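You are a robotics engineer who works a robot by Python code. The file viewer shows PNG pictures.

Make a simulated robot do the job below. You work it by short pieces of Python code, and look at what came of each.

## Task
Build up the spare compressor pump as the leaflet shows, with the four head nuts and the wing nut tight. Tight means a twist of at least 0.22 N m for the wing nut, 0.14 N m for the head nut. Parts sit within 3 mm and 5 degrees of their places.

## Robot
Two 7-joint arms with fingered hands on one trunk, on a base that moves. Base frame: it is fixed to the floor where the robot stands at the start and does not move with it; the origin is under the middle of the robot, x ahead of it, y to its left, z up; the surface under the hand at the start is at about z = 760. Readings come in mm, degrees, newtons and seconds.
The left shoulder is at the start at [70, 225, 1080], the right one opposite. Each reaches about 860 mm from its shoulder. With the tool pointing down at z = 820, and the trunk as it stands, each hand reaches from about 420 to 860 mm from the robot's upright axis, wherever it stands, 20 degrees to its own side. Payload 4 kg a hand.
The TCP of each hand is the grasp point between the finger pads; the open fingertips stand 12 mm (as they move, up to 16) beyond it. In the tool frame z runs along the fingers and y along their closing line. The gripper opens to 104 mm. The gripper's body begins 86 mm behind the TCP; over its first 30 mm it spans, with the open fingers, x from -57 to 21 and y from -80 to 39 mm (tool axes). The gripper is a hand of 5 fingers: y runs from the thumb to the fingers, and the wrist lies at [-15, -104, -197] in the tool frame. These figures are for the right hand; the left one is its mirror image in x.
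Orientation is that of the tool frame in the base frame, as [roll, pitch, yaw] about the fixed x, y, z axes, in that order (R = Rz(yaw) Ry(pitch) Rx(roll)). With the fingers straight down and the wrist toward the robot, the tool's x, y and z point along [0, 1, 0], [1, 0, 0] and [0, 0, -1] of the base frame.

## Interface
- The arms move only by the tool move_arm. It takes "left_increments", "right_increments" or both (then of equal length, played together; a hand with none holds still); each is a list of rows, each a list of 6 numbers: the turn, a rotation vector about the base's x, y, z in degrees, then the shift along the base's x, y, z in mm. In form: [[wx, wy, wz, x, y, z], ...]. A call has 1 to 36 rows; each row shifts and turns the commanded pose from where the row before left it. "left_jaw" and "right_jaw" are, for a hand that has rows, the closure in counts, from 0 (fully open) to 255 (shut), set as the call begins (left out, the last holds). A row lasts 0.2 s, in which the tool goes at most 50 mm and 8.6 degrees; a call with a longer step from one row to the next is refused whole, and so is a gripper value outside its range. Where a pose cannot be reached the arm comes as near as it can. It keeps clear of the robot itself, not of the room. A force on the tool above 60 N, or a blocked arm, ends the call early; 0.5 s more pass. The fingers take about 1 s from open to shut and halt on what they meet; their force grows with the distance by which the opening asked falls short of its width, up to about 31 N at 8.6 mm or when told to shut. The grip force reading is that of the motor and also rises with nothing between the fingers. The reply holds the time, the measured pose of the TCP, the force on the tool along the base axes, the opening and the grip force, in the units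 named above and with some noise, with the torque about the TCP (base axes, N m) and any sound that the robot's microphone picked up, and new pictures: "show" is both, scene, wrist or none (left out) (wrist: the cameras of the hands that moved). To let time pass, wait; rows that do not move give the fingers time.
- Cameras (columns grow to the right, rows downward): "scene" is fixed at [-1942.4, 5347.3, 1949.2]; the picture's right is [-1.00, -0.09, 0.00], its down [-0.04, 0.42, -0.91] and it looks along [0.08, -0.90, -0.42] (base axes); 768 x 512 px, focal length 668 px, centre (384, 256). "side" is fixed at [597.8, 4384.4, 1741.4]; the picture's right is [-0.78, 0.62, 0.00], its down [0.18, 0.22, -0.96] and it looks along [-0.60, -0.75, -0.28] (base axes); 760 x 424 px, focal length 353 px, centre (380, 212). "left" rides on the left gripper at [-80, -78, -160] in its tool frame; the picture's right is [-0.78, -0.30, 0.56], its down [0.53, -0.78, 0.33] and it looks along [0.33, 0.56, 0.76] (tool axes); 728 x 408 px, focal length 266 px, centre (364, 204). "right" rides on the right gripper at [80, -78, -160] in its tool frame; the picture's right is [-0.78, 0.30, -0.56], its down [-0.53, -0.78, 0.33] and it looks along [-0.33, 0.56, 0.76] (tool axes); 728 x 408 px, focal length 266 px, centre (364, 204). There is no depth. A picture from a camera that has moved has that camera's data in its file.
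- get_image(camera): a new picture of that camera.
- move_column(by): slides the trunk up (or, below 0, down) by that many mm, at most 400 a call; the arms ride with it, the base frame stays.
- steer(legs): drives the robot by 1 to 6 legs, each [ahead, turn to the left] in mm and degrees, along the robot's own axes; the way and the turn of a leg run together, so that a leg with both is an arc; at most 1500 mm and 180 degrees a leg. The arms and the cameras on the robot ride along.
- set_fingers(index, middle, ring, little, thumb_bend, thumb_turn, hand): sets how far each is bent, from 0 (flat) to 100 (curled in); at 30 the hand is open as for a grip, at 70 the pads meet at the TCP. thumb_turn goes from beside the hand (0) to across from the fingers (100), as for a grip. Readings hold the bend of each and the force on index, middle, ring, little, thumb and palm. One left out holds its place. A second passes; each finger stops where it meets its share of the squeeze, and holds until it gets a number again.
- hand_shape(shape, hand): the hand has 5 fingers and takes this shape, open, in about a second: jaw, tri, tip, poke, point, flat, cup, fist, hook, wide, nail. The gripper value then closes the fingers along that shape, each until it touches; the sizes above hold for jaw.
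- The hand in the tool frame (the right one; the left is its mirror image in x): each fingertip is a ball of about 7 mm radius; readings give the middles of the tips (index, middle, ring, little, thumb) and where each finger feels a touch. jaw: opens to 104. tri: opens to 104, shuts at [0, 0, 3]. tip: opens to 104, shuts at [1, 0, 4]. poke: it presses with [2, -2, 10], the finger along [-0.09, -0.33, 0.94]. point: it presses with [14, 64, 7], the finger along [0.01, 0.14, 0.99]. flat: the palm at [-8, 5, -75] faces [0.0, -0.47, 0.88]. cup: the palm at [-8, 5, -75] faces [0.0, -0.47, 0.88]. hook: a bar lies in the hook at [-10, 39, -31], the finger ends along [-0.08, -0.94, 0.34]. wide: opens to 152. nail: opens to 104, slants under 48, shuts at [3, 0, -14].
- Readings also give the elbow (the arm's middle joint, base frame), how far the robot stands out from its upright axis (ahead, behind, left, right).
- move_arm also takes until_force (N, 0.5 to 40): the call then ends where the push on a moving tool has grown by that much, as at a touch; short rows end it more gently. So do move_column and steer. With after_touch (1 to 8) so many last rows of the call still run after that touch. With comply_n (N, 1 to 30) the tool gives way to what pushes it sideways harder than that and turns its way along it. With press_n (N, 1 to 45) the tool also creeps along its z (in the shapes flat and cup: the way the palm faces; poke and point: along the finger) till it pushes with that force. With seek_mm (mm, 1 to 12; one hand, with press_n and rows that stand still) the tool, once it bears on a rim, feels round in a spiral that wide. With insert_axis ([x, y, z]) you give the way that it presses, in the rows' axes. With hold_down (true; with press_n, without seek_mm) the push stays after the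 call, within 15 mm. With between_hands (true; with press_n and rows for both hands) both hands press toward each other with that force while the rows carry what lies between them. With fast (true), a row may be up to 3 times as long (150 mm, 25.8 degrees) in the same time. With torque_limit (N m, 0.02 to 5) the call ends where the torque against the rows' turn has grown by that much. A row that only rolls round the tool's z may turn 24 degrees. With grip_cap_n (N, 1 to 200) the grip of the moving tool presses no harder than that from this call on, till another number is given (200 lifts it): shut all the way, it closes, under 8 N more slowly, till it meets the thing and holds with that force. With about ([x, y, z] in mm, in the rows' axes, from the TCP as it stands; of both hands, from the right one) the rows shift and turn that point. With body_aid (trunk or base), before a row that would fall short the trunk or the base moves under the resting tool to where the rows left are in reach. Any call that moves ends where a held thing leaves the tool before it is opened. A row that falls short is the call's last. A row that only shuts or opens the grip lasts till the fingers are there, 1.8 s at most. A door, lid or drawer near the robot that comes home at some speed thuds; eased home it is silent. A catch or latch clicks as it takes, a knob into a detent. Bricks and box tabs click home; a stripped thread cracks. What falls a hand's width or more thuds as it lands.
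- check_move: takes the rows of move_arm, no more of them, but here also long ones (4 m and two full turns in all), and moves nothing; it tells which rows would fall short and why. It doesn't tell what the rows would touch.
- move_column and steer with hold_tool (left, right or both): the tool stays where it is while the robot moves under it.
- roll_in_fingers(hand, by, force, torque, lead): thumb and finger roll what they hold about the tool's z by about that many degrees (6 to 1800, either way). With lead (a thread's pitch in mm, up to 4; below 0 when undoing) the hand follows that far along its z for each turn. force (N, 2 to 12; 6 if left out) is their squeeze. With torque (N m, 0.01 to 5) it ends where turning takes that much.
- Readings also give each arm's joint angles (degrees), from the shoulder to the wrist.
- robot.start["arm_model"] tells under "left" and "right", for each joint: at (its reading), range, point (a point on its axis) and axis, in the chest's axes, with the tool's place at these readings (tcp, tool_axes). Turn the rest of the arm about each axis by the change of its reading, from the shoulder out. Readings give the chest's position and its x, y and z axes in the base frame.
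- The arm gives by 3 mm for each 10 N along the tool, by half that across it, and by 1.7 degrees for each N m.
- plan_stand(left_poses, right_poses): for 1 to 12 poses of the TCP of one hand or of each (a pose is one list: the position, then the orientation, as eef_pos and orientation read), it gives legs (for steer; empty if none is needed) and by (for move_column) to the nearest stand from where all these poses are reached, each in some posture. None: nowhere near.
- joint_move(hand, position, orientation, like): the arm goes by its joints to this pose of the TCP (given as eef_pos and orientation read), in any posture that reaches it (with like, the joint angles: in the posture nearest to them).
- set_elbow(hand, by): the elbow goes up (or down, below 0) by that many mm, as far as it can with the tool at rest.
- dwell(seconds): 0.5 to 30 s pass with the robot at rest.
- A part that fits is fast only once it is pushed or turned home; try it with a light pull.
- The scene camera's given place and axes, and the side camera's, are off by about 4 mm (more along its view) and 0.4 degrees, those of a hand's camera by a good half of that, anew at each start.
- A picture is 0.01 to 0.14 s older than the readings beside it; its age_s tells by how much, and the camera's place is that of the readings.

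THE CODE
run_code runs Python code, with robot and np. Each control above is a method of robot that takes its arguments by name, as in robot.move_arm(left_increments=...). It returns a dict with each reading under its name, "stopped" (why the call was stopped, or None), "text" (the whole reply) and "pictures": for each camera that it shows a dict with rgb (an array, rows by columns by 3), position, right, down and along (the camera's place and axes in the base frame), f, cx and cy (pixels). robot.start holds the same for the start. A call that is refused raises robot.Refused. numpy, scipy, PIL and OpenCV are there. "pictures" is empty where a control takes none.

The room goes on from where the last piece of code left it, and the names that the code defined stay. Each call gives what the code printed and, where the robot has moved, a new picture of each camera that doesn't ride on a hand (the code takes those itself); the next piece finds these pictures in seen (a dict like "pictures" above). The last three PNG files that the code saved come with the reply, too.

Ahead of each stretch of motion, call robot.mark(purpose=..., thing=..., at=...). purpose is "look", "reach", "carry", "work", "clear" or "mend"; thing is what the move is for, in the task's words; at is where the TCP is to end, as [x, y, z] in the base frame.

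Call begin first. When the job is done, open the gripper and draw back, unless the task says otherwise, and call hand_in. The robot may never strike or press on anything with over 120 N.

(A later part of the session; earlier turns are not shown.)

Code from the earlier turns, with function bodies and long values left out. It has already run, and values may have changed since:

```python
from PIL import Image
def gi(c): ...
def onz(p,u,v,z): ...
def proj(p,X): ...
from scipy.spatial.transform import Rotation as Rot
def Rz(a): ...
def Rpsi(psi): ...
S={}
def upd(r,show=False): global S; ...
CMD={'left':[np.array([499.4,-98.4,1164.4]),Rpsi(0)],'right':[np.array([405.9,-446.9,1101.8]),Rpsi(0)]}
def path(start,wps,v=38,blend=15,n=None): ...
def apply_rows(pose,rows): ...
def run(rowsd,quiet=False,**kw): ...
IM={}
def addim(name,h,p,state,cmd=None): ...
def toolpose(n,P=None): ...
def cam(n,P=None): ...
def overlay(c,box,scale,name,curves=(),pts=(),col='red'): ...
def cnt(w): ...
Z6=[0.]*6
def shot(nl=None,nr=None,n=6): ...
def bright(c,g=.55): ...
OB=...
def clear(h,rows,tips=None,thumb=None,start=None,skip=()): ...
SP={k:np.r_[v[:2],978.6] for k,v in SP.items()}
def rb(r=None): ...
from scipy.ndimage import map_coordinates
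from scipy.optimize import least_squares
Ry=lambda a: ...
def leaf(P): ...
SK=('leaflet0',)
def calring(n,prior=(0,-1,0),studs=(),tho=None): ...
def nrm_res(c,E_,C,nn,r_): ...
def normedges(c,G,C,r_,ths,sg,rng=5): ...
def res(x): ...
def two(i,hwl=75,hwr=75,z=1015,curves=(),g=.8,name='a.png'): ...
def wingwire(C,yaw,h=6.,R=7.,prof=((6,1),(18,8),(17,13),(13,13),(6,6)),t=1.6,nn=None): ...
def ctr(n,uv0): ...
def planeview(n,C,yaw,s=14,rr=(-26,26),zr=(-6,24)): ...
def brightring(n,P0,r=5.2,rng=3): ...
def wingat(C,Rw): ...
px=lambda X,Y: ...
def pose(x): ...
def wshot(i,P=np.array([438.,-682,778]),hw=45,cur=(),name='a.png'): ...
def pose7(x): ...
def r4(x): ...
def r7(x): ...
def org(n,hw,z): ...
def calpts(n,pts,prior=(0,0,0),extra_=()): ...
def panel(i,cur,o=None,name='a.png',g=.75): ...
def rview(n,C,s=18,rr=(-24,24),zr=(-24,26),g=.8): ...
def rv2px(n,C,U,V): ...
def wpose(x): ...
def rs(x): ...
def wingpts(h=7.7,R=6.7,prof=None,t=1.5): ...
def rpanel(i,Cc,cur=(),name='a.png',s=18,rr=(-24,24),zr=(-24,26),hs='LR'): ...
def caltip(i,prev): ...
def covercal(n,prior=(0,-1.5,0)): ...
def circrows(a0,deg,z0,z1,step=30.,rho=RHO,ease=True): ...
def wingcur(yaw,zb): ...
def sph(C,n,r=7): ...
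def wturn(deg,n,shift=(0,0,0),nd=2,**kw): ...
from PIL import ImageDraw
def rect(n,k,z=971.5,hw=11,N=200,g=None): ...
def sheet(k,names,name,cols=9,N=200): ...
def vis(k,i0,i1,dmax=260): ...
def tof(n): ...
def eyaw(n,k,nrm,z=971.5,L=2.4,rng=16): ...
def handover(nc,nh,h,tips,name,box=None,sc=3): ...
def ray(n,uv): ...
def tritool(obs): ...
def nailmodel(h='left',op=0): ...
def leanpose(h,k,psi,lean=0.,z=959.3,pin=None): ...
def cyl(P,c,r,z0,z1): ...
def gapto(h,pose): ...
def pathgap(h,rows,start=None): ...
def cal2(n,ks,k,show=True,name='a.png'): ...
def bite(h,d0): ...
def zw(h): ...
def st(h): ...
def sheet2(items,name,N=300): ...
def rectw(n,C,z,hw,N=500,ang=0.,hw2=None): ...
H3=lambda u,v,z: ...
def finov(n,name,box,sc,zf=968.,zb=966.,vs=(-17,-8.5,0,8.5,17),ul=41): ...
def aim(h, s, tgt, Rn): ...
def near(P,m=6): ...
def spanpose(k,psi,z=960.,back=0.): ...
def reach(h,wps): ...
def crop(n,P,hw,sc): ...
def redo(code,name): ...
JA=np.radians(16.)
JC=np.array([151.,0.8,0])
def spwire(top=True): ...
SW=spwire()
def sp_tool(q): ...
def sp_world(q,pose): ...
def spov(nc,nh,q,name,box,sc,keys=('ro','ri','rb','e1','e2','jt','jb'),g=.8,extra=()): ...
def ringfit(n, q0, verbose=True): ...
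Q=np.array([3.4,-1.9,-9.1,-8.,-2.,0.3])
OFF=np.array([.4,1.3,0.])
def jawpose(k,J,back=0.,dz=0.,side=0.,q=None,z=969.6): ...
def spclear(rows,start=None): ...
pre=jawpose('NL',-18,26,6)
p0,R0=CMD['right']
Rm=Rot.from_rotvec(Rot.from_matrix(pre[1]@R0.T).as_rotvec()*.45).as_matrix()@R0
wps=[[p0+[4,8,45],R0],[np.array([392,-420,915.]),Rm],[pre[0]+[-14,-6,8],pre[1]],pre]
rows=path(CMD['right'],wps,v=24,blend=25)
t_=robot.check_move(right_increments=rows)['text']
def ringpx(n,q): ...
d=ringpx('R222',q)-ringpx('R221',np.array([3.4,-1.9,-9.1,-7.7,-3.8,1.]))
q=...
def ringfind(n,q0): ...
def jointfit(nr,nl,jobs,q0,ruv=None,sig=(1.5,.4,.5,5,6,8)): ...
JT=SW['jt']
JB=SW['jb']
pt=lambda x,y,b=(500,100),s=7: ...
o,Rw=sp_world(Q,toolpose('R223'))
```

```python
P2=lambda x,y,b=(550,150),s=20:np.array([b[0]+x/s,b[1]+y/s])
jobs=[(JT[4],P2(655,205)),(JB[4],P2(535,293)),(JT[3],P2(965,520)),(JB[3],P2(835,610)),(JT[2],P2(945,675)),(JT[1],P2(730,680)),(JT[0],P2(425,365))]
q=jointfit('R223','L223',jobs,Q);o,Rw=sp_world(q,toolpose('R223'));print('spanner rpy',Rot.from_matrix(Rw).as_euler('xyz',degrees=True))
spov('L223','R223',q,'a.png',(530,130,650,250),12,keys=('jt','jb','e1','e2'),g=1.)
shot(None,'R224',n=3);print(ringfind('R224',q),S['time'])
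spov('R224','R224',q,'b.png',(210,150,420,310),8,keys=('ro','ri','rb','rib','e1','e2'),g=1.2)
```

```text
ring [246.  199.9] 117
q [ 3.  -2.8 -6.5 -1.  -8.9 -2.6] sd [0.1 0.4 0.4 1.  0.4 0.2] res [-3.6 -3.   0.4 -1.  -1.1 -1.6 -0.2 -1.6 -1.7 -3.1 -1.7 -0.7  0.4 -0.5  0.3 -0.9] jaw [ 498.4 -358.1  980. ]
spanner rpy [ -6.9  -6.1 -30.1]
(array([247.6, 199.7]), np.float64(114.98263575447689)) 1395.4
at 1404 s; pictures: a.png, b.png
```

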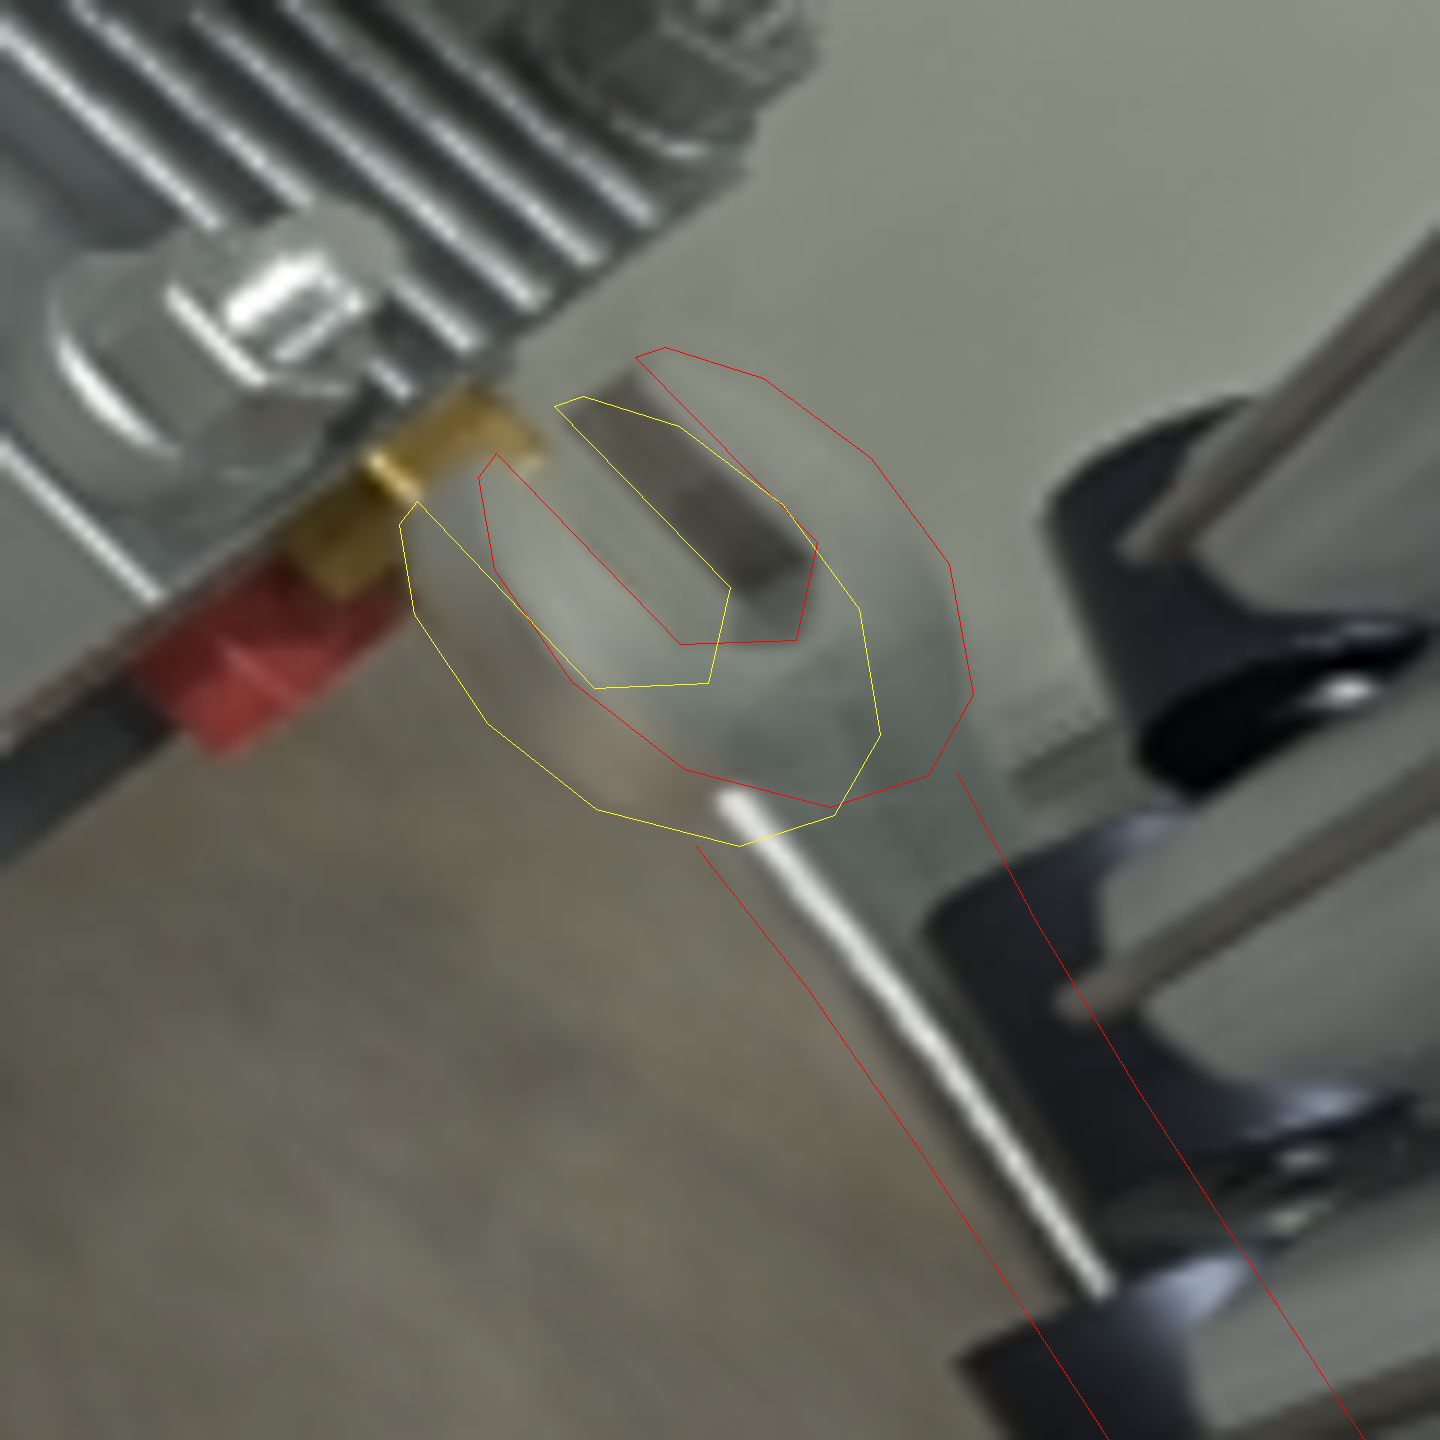

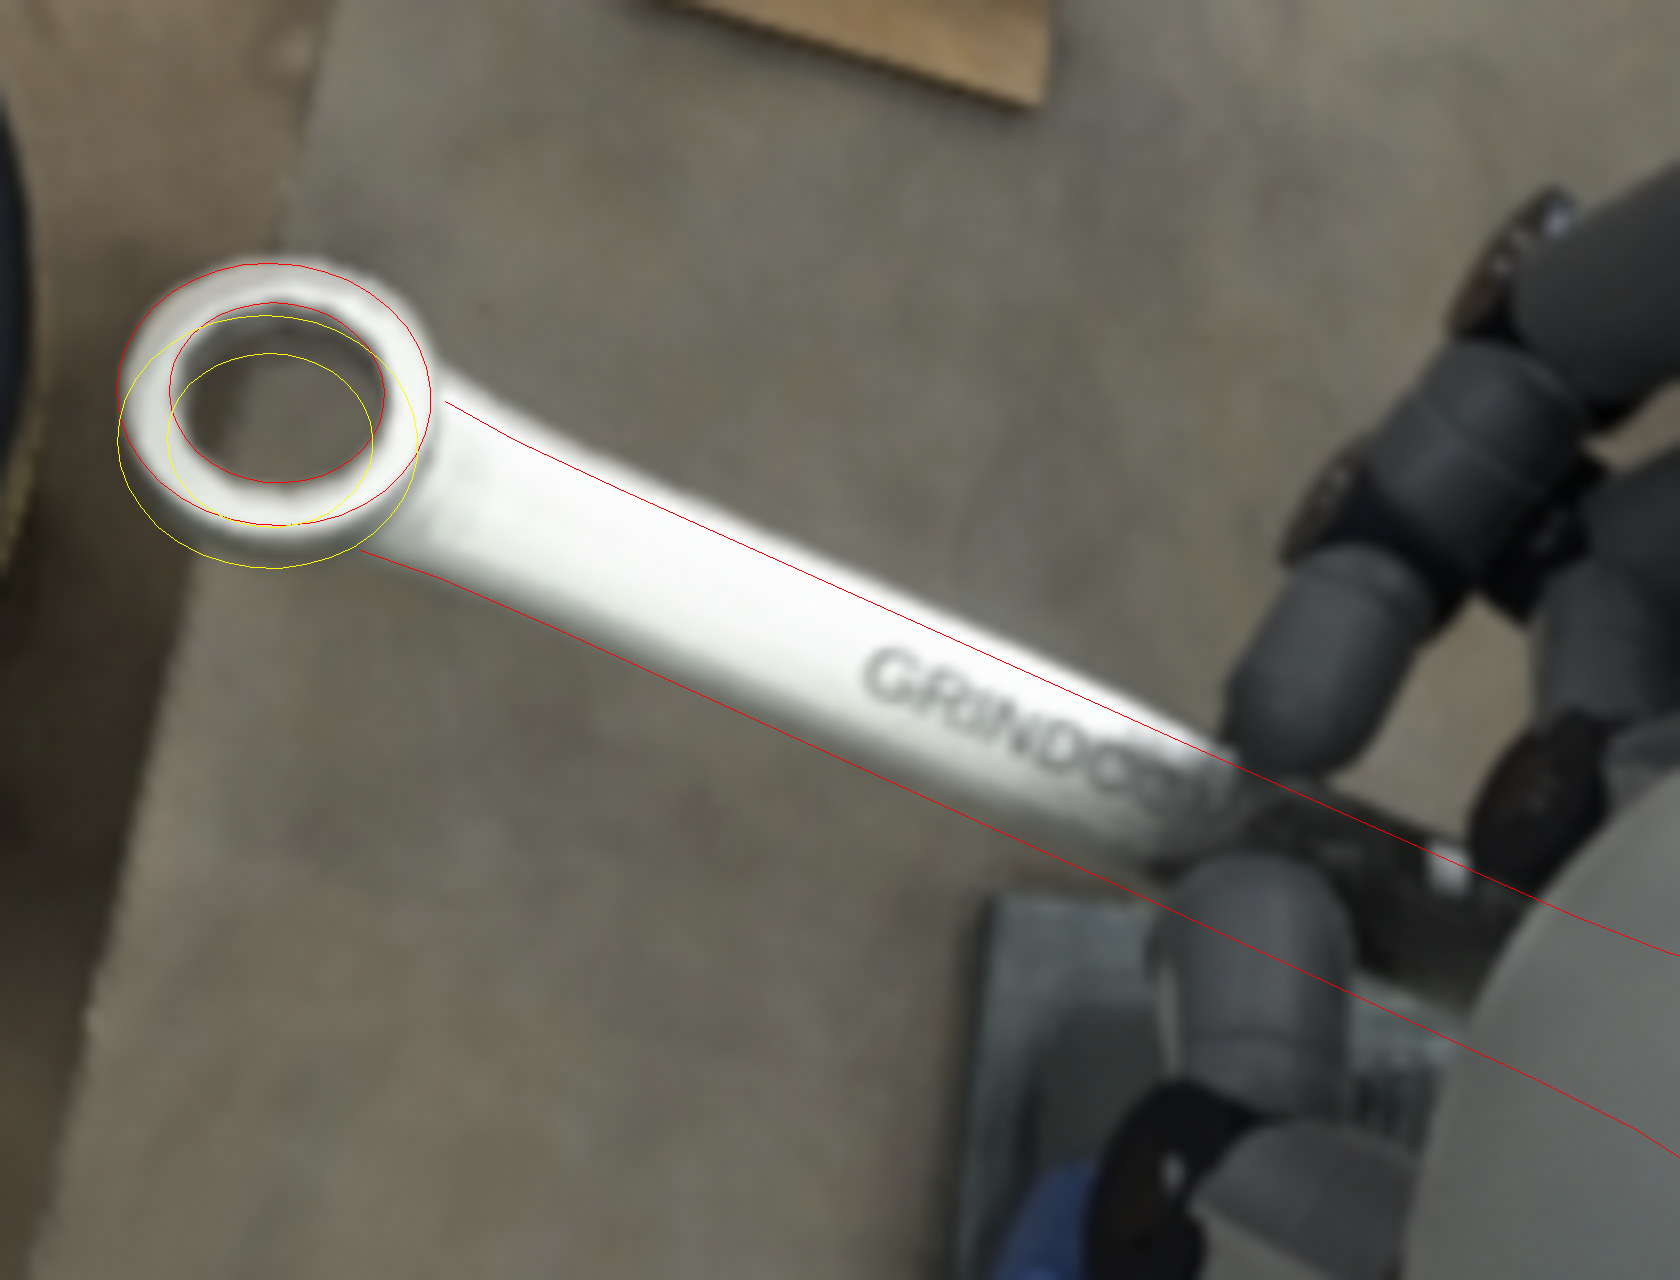

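```python
for i in range(3):
    addim('Rtmp','right',gi('right'),S);print(ringfind('Rtmp',q))
l=upd(robot.dwell(seconds=0.5));rb()
addim('Rtmp','right',gi('right'),S);print(ringfind('Rtmp',q))
```

```text
(array([247.1, 202.9]), np.float64(111.766270224102))
(array([247.6, 201.9]), np.float64(111.17590418526376))
(array([247.4, 201.9]), np.float64(111.85528495069738))
t 1409.2 pos [441.6, -323.0, 965.6] yaw [-172.0, -2.3, 146.2] F [0.6, 0.3, -1.1] T [-0.04, 0.0, -0.03] w 6.6 gf 5.2 [3.9, 0.0, 0.0, 0.0, 3.3, 0.0] 
   tips [3.6, 9.7, -13.7] [2.1, -12.0, -14.5] touch [[2.6, 5.1, -10.9], None, None, None, [-1.6, -8.3, -7.0]] None
(array([248.1, 197.7]), np.float64(116.26625331923633))
at 1410 s; pictures: scene, side
```

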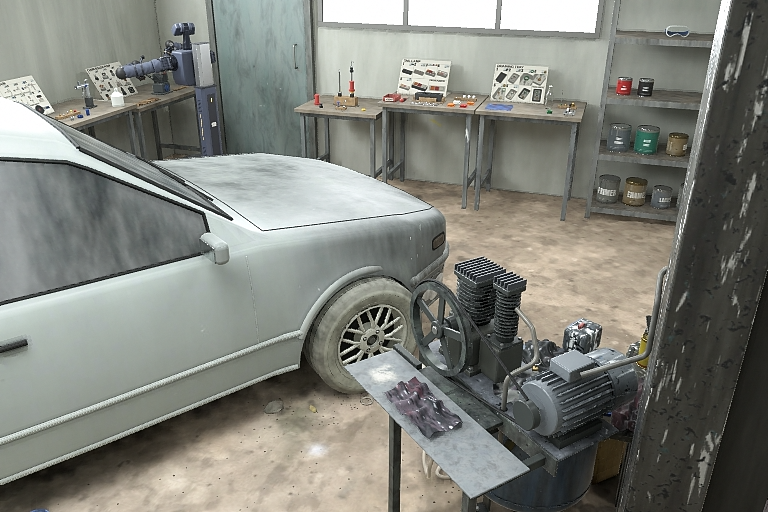

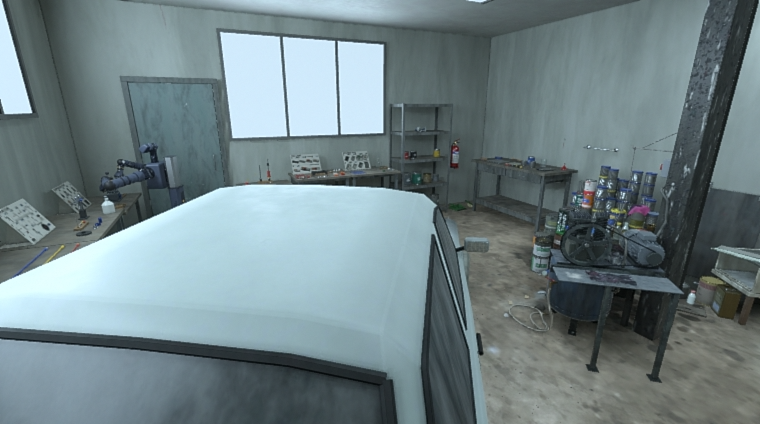

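```python
p0,R0=CMD['right'];Rend=Rpsi(-15)@Rot.from_euler('xy',[4,5],degrees=True).as_matrix()
Rm=Rot.from_rotvec(Rot.from_matrix(Rend@R0.T).as_rotvec()*.5).as_matrix()@R0
Q=np.array([3.,-2.3,-8.,-4.,-7.,-3.])
wps=[[p0+[-14,-12,-22],R0],[np.array([400,-420,870.]),Rm],[np.array([392,-490,805.]),Rend],[np.array([392,-495,782.]),Rend]]
rows=path(CMD['right'],wps,v=27,blend=25);clear('right',rows,skip=SK);spclear(rows)
robot.mark(purpose='mend',thing='spanner (grip too loose)',at=[392.,-495.,782.])
run({'right':rows},quiet=True);rb()
shot('L225','R225',n=2)
Image.fromarray(bright(cam('R225'),.8)['rgb']).resize((1456,816),Image.LANCZOS).save('a.png')
overlay(bright(cam('L206'),.8),(560,40,728,240),7,'b.png',[])
```

```text
right {'studs': (22, 8, [-36, 45, -109]), 'crank': (29, 13, [4, 45, -54]), 'table': (25, 17, [2, -12, -14]), 'cyl': (22, 8, [-38, 22, -80]), 'head': (16, 8, [-36, 45, -109]), 'filter': (31, 6, [-36, 45, -109]), 'cstud': (55, 6, [-36, 45, -109]), 'disc': (31, 6, [-36, 45, -109]), 'cover': (28, 6, [-36, 45, -109])}
spanner {'studs': (12, 0), 'crank': (43, 8), 'table': (22, 17), 'cyl': (12, 3), 'head': (8, 0), 'filter': (30, 0), 'disc': (30, 0), 'cover': (32, 0)}
  >> right_touch: [[2.8, 4.9, -10.3], -, -, -, [-1.5, -7.7, -8.5]] | right joints allow a turn about the tool's z of: [130.0, -200.0]
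t 1414.1 pos [391.6, -493.9, 782.2] yaw [-175.8, -5.1, 75.0] F [1.1, -1.5, -0.5] T [0.04, -0.01, 0.02] w 7.3 gf 5.1 [5.0, 0.1, 0.0, 0.0, 4.2, 0.0] 
   tips [4.5, 9.5, -14.2] [3.5, -13.2, -14.8] touch [[2.8, 4.9, -10.3], None, None, None, [-1.5, -7.7, -8.5]] None
at 1416 s; pictures: scene, side, a.png, b.png
```

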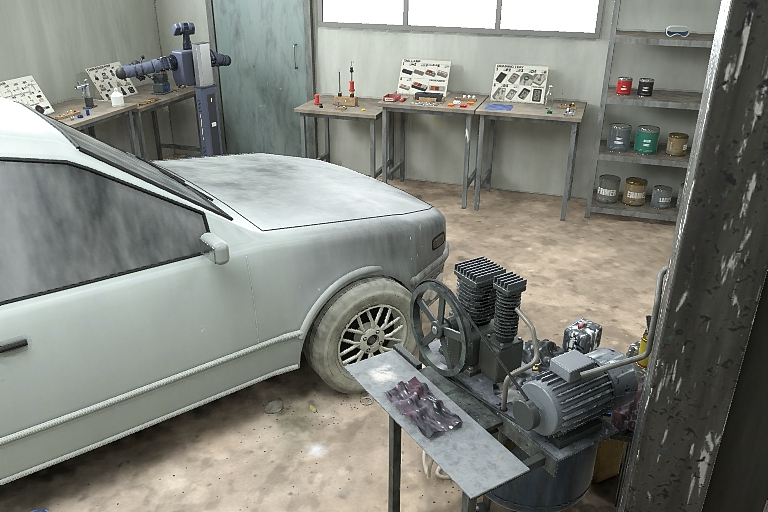

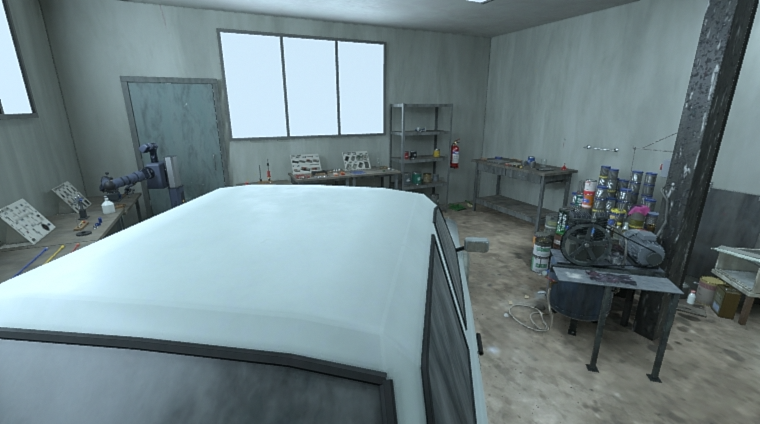

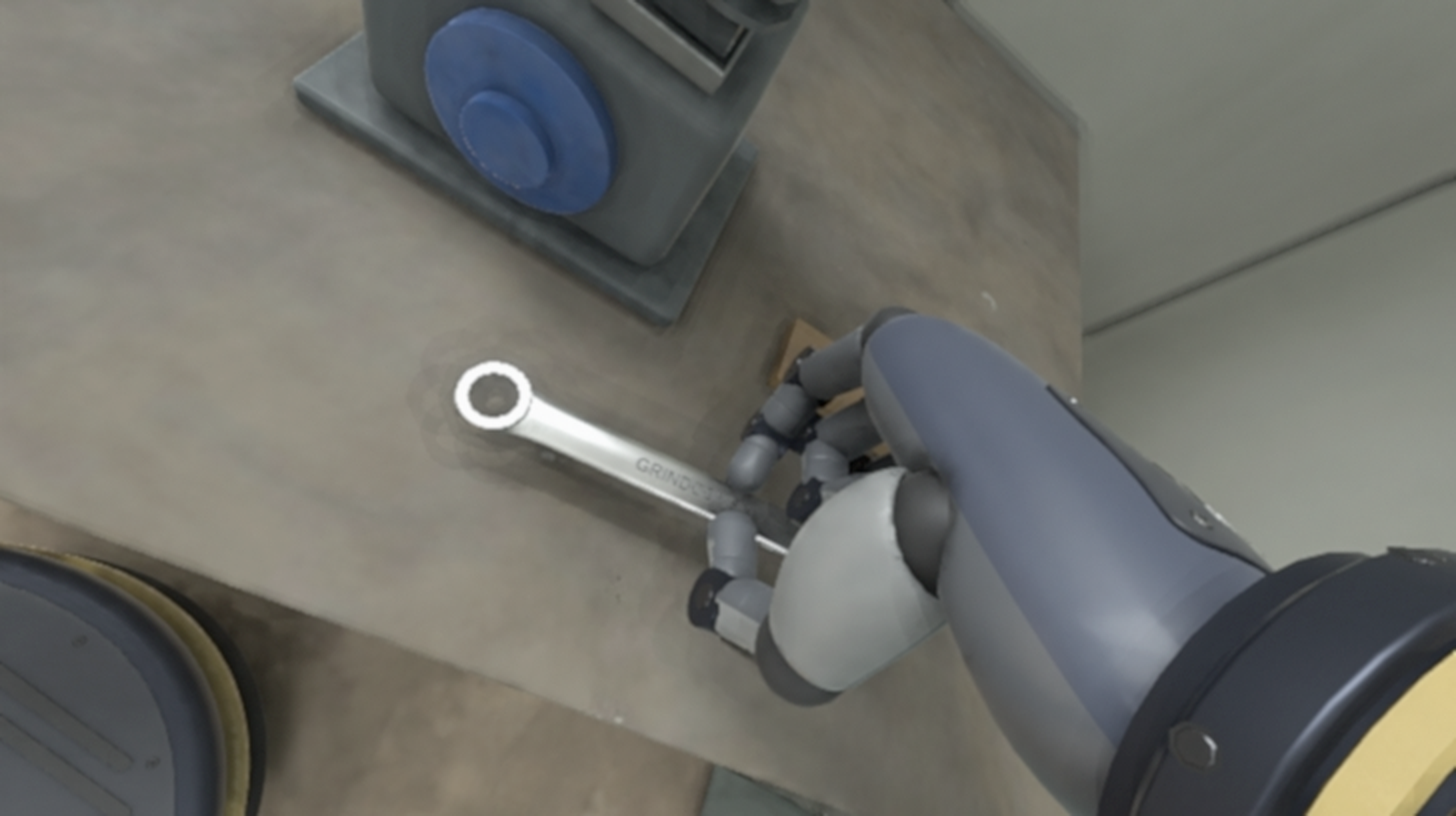

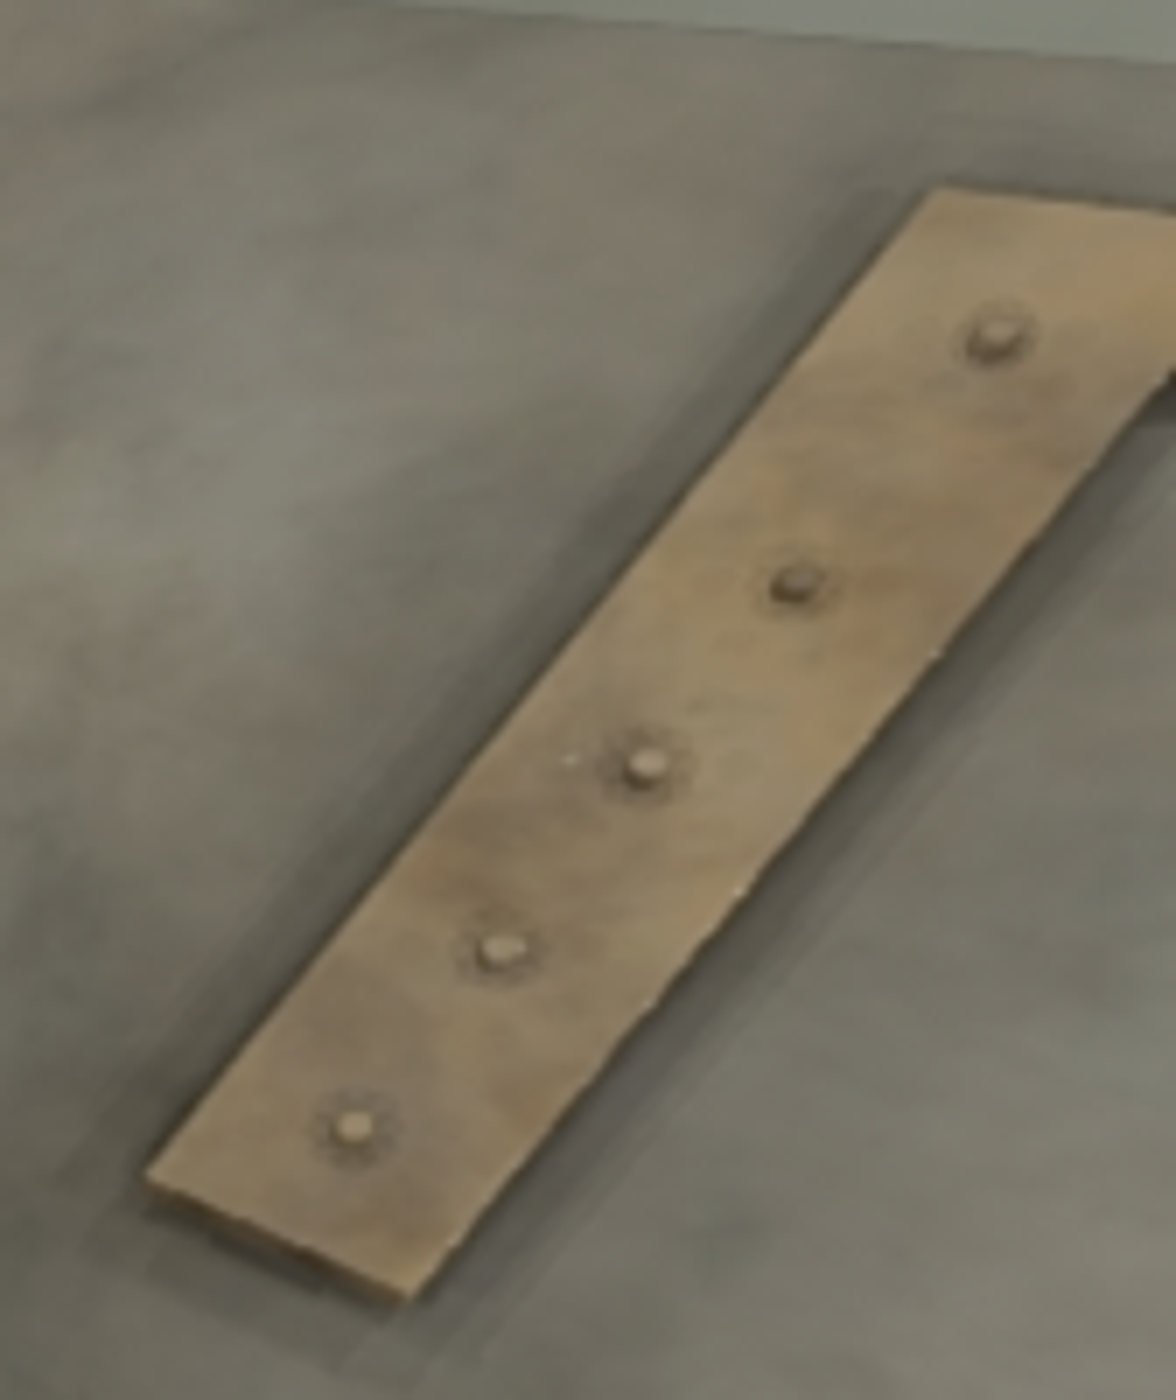

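```python
def tri3(obs):
    A=np.zeros((3,3));b=np.zeros(3);L=[]
    for n,u,v in obs:
        c=cam(n);d=c['along']+c['right']*(u-c['cx'])/c['f']+c['down']*(v-c['cy'])/c['f'];d/=np.linalg.norm(d);M=np.eye(3)-np.outer(d,d);A+=M;b+=M@c['position'];L.append((c['position'],M))
    x=np.linalg.solve(A,b);return np.round(x,1),[round(float(np.linalg.norm(M@(x-o))),1) for o,M in L]
k7=lambda x,y:(560+x/7,40+y/7)
print(tri3([('L206',*k7(145,1178)),('R205',363/2,587/2),('R214',759/2,269/2)]))
print(tri3([('L206',*k7(412,1297)),('R205',320/2,638/2),('R214',745/2,322/2)]))
print(tri3([('L206',*k7(930,187)),('R205',611/2,706/2)]))
for x,y in [(355,1125),(505,947),(650,765),(795,582),(998,330)]: print(np.round(onz(cam('L206'),*k7(x,y),773),1))
print(ringfind('R225',Q))
```

```text
(array([ 493.8, -526.5,  770.7]), [1.1, 0.4, 0.8])
(array([ 460.5, -517.1,  771.8]), [0.7, 1.0, 0.4])
(array([ 450. , -711.2,  769.3]), [0.8, 0.8])
[ 473. -541.  773.]
[ 464.4 -573.9  773. ]
[ 456.7 -606.6  773. ]
[ 449.2 -639.   773. ]
[ 438.7 -682.7  773. ]
(array([247.1, 197.6]), np.float64(119.32499134254694))
at 1416 s; pictures: none, as the robot has not moved
```

```python
h='right'
def toolfor(Pw,Rw,q=None):
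    # tool pose that puts the spanner's pinch point at Pw with spanner axes Rw
    q=Q if q is None else q;o,Rq=sp_tool(q);Rt=Rw@Rq.T;return [np.array(Pw)-Rt@np.array(q[:3]),Rt]
Rw=Rz(-58)@Rot.from_euler('y',-3.1,degrees=True).as_matrix()
ed=np.array([np.cos(np.radians(-58)),np.sin(np.radians(-58)),0])
Pw=np.array([450.,-592.,770.4])+OFF-70.5*ed
dn=toolfor(Pw,Rw);print(dn[0],Rot.from_matrix(dn[1]).as_euler('xyz',degrees=True))
rows=path(CMD[h],[[dn[0]+[-3,6,17],dn[1]],[dn[0]+[0,0,7],dn[1]]],v=26,blend=8)
clear(h,rows,skip=SK);spclear(rows);t_=robot.check_move(right_increments=rows)['text'];print(len(rows),t_.split('\n')[0]);assert t_.startswith('every row')
robot.mark(purpose='mend',thing='spanner (propped on the strip for a better grip)',at=[float(x) for x in dn[0]])
run({h:rows},quiet=True)
r=run({h:[[0,0,0,0,0,-2.]]*2+[[0,0,0,0,0,-1.2]]*5},until_force=1.5,quiet=True);rb()
shot('L226','R226',n=2)
Image.fromarray(bright(cam('R226'),.8)['rgb']).resize((1456,816),Image.LANCZOS).save('a.png')
o,Rw_=sp_world(Q,toolpose('R226'));print(o,o+Rw_@JC)
```

```text
[ 415.7 -532.3  762.1] [-175.8   -3.7  118.5]
right {'crank': (37, 9, [4, 45, -54]), 'table': (12, 11, [4, -13, -15]), 'cyl': (56, 9, [4, 45, -54])}
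spanner {'table': (7, 11)}
12 every row is in reach
  >> right_touch: [[3.5, 4.4, -11.0], -, -, -, [2.0, -8.9, -7.9]] | right joints allow a turn about the tool's z of: [180.0, -150.0]
STOPPED: stopped in row 5 (right hand): the force on the tool changed by as much as was asked; the commanded pose now lies on the row's line, as far along as the tool got
  >> right_touch: [[2.3, 3.5, -10.8], -, -, -, [-0.1, -7.6, -6.5]] | right joints allow a turn about the tool's z of: [180.0, -150.0] | stopped in row 5 (right hand): the force on the tool changed by as much as was asked; the commanded pose now lies on the row's line, as far along as the tool got
t 1422.6 pos [416.2, -531.4, 763.1] yaw [-176.1, -3.8, 118.4] F [0.6, 0.1, -0.8] T [0.02, 0.03, 0.03] w 6.6 gf 5.0 [7.0, 0.0, 0.0, 0.0, 4.9, 0.1] 
   tips [4.1, 8.8, -14.2] [1.6, -13.2, -14.0] touch [[2.3, 3.5, -10.8], None, None, None, [-0.1, -7.6, -6.5]] None
[ 371.3 -461.4  766.8] [ 451.7 -588.9  774.7]
at 1424 s; pictures: scene, side, a.png
```

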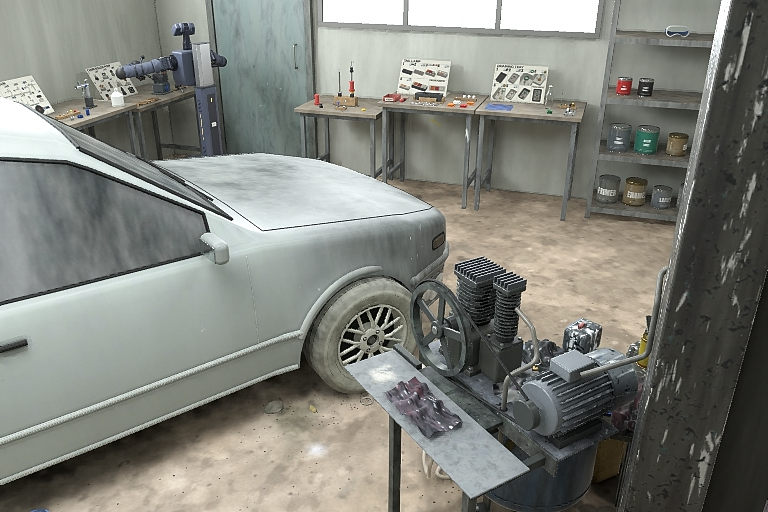

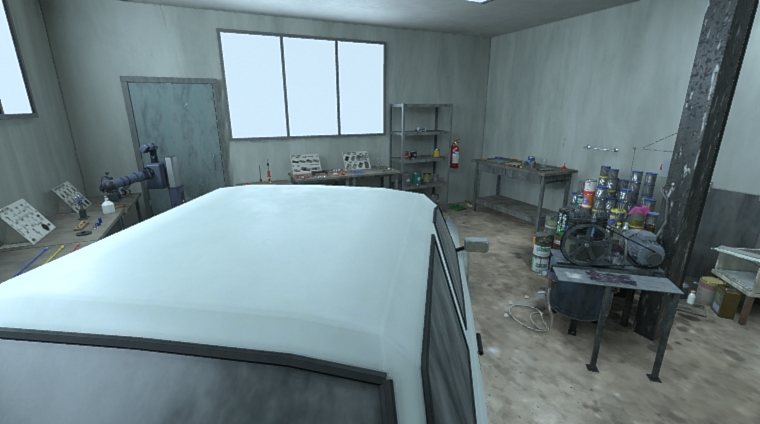

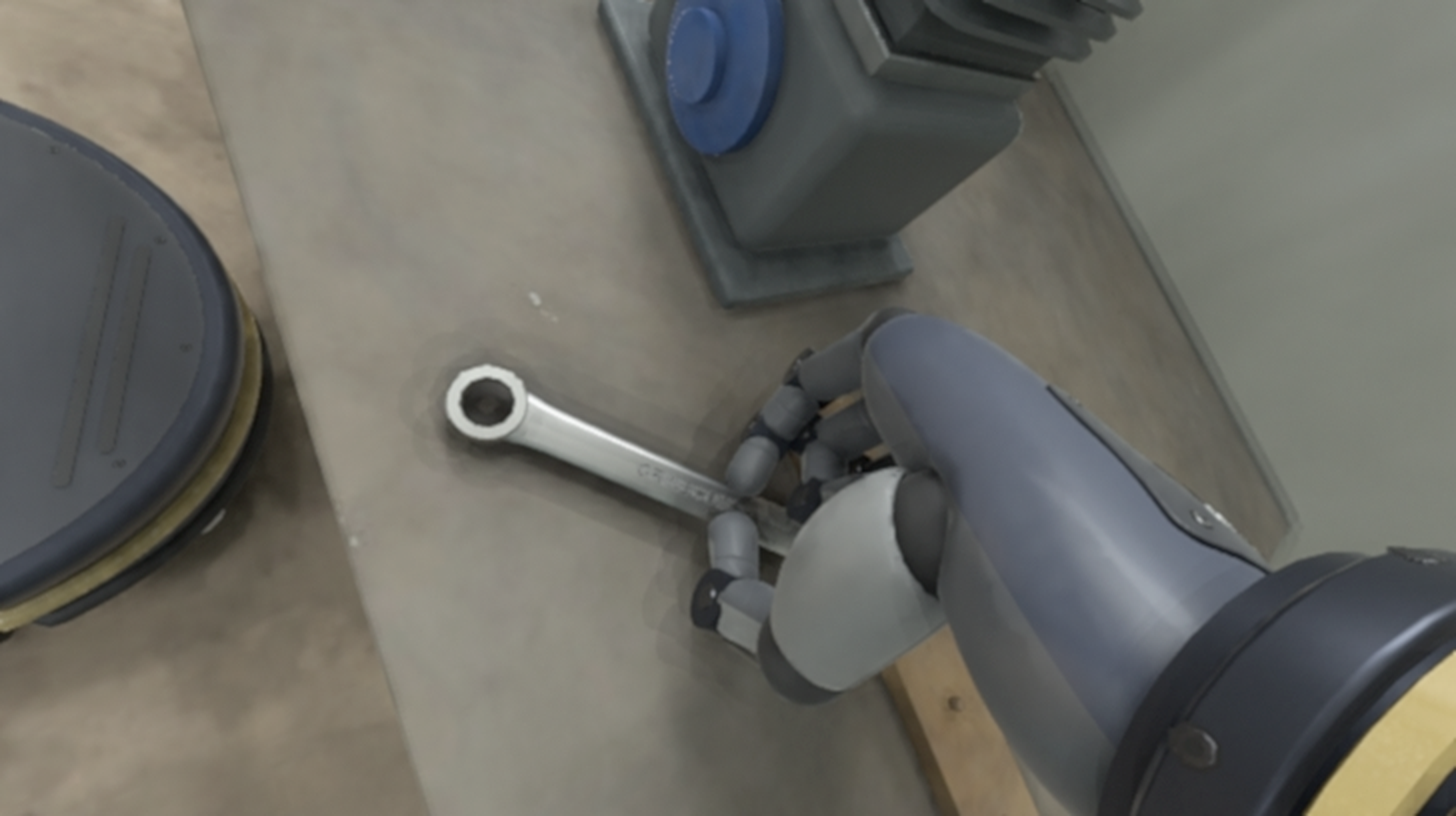

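```python
h='right'
run({h:[[0,0,0,0,0,-1.2],Z6]},quiet=True)
p0,R0=CMD[h];up_=[np.array([413.,-529.,797.]),Rpsi(32)]
rows=[Z6,Z6,[0,0,0,0,0,6.]];st_=apply_rows(CMD[h],rows);rows+=path(st_,[up_],n=3)
run({h:rows},right_jaw=cnt(27),grip_cap_n=200,quiet=True);rb();print(S.get('heard'))
upd(robot.hand_shape(shape='tri',hand='right'))
shot('L227','R227',n=6);IM['R227']['d']=np.array([-.3,-1.2,0,0,0,0]);cal2('L227',('NL','FL'),'NL',show=False)
Image.fromarray(bright(cam('R227'),.8)['rgb']).resize((1456,816),Image.LANCZOS).save('a.png')
mid2=np.array([411.,-528.]);im=rectw('R227',mid2,771,100,2000,-58,30);dr=ImageDraw.Draw(im);dr.line([(0,300),(2000,300)],fill='lime')
for x in range(0,2000,100): dr.line([(x,295),(x,305)],fill='lime')
im.save('b.png');Image.fromarray(bright(cam('L227'),.8)['rgb'][160:330,460:680]).resize((1540,1190),Image.LANCZOS).save('c.png')
```

```text
>> right_touch: [[1.4, 3.9, -10.7], -, -, -, [0.4, -8.0, -6.7]] | right joints allow a turn about the tool's z of: [180.0, -150.0]
  >> right joints allow a turn about the tool's z of: [180.0, -150.0]
t 1429.4 pos [413.1, -527.8, 797.3] yaw [-179.4, 0.1, 121.9] F [0.0, 0.7, 0.2] T [0.02, -0.02, -0.02] w 27.0 gf 0.1 [0.0, 0.0, 0.0, 0.0, 0.0, 0.0] 
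   tips [2.2, 21.3, -14.0] [1.8, -21.9, -15.1] touch None None
None
NL [10.4 -2.2  0.6] FL [ 8.2 -1.2  0.8] res [ 0.3 -0.  -0.2 -0. ]
L227 stud top in tool [-147.7   15.5   55.9] cam corr [-0.6 -1.2  0.9 -0.   0.   0. ]
at 1435 s; pictures: scene, side, a.png, b.png, c.png
```

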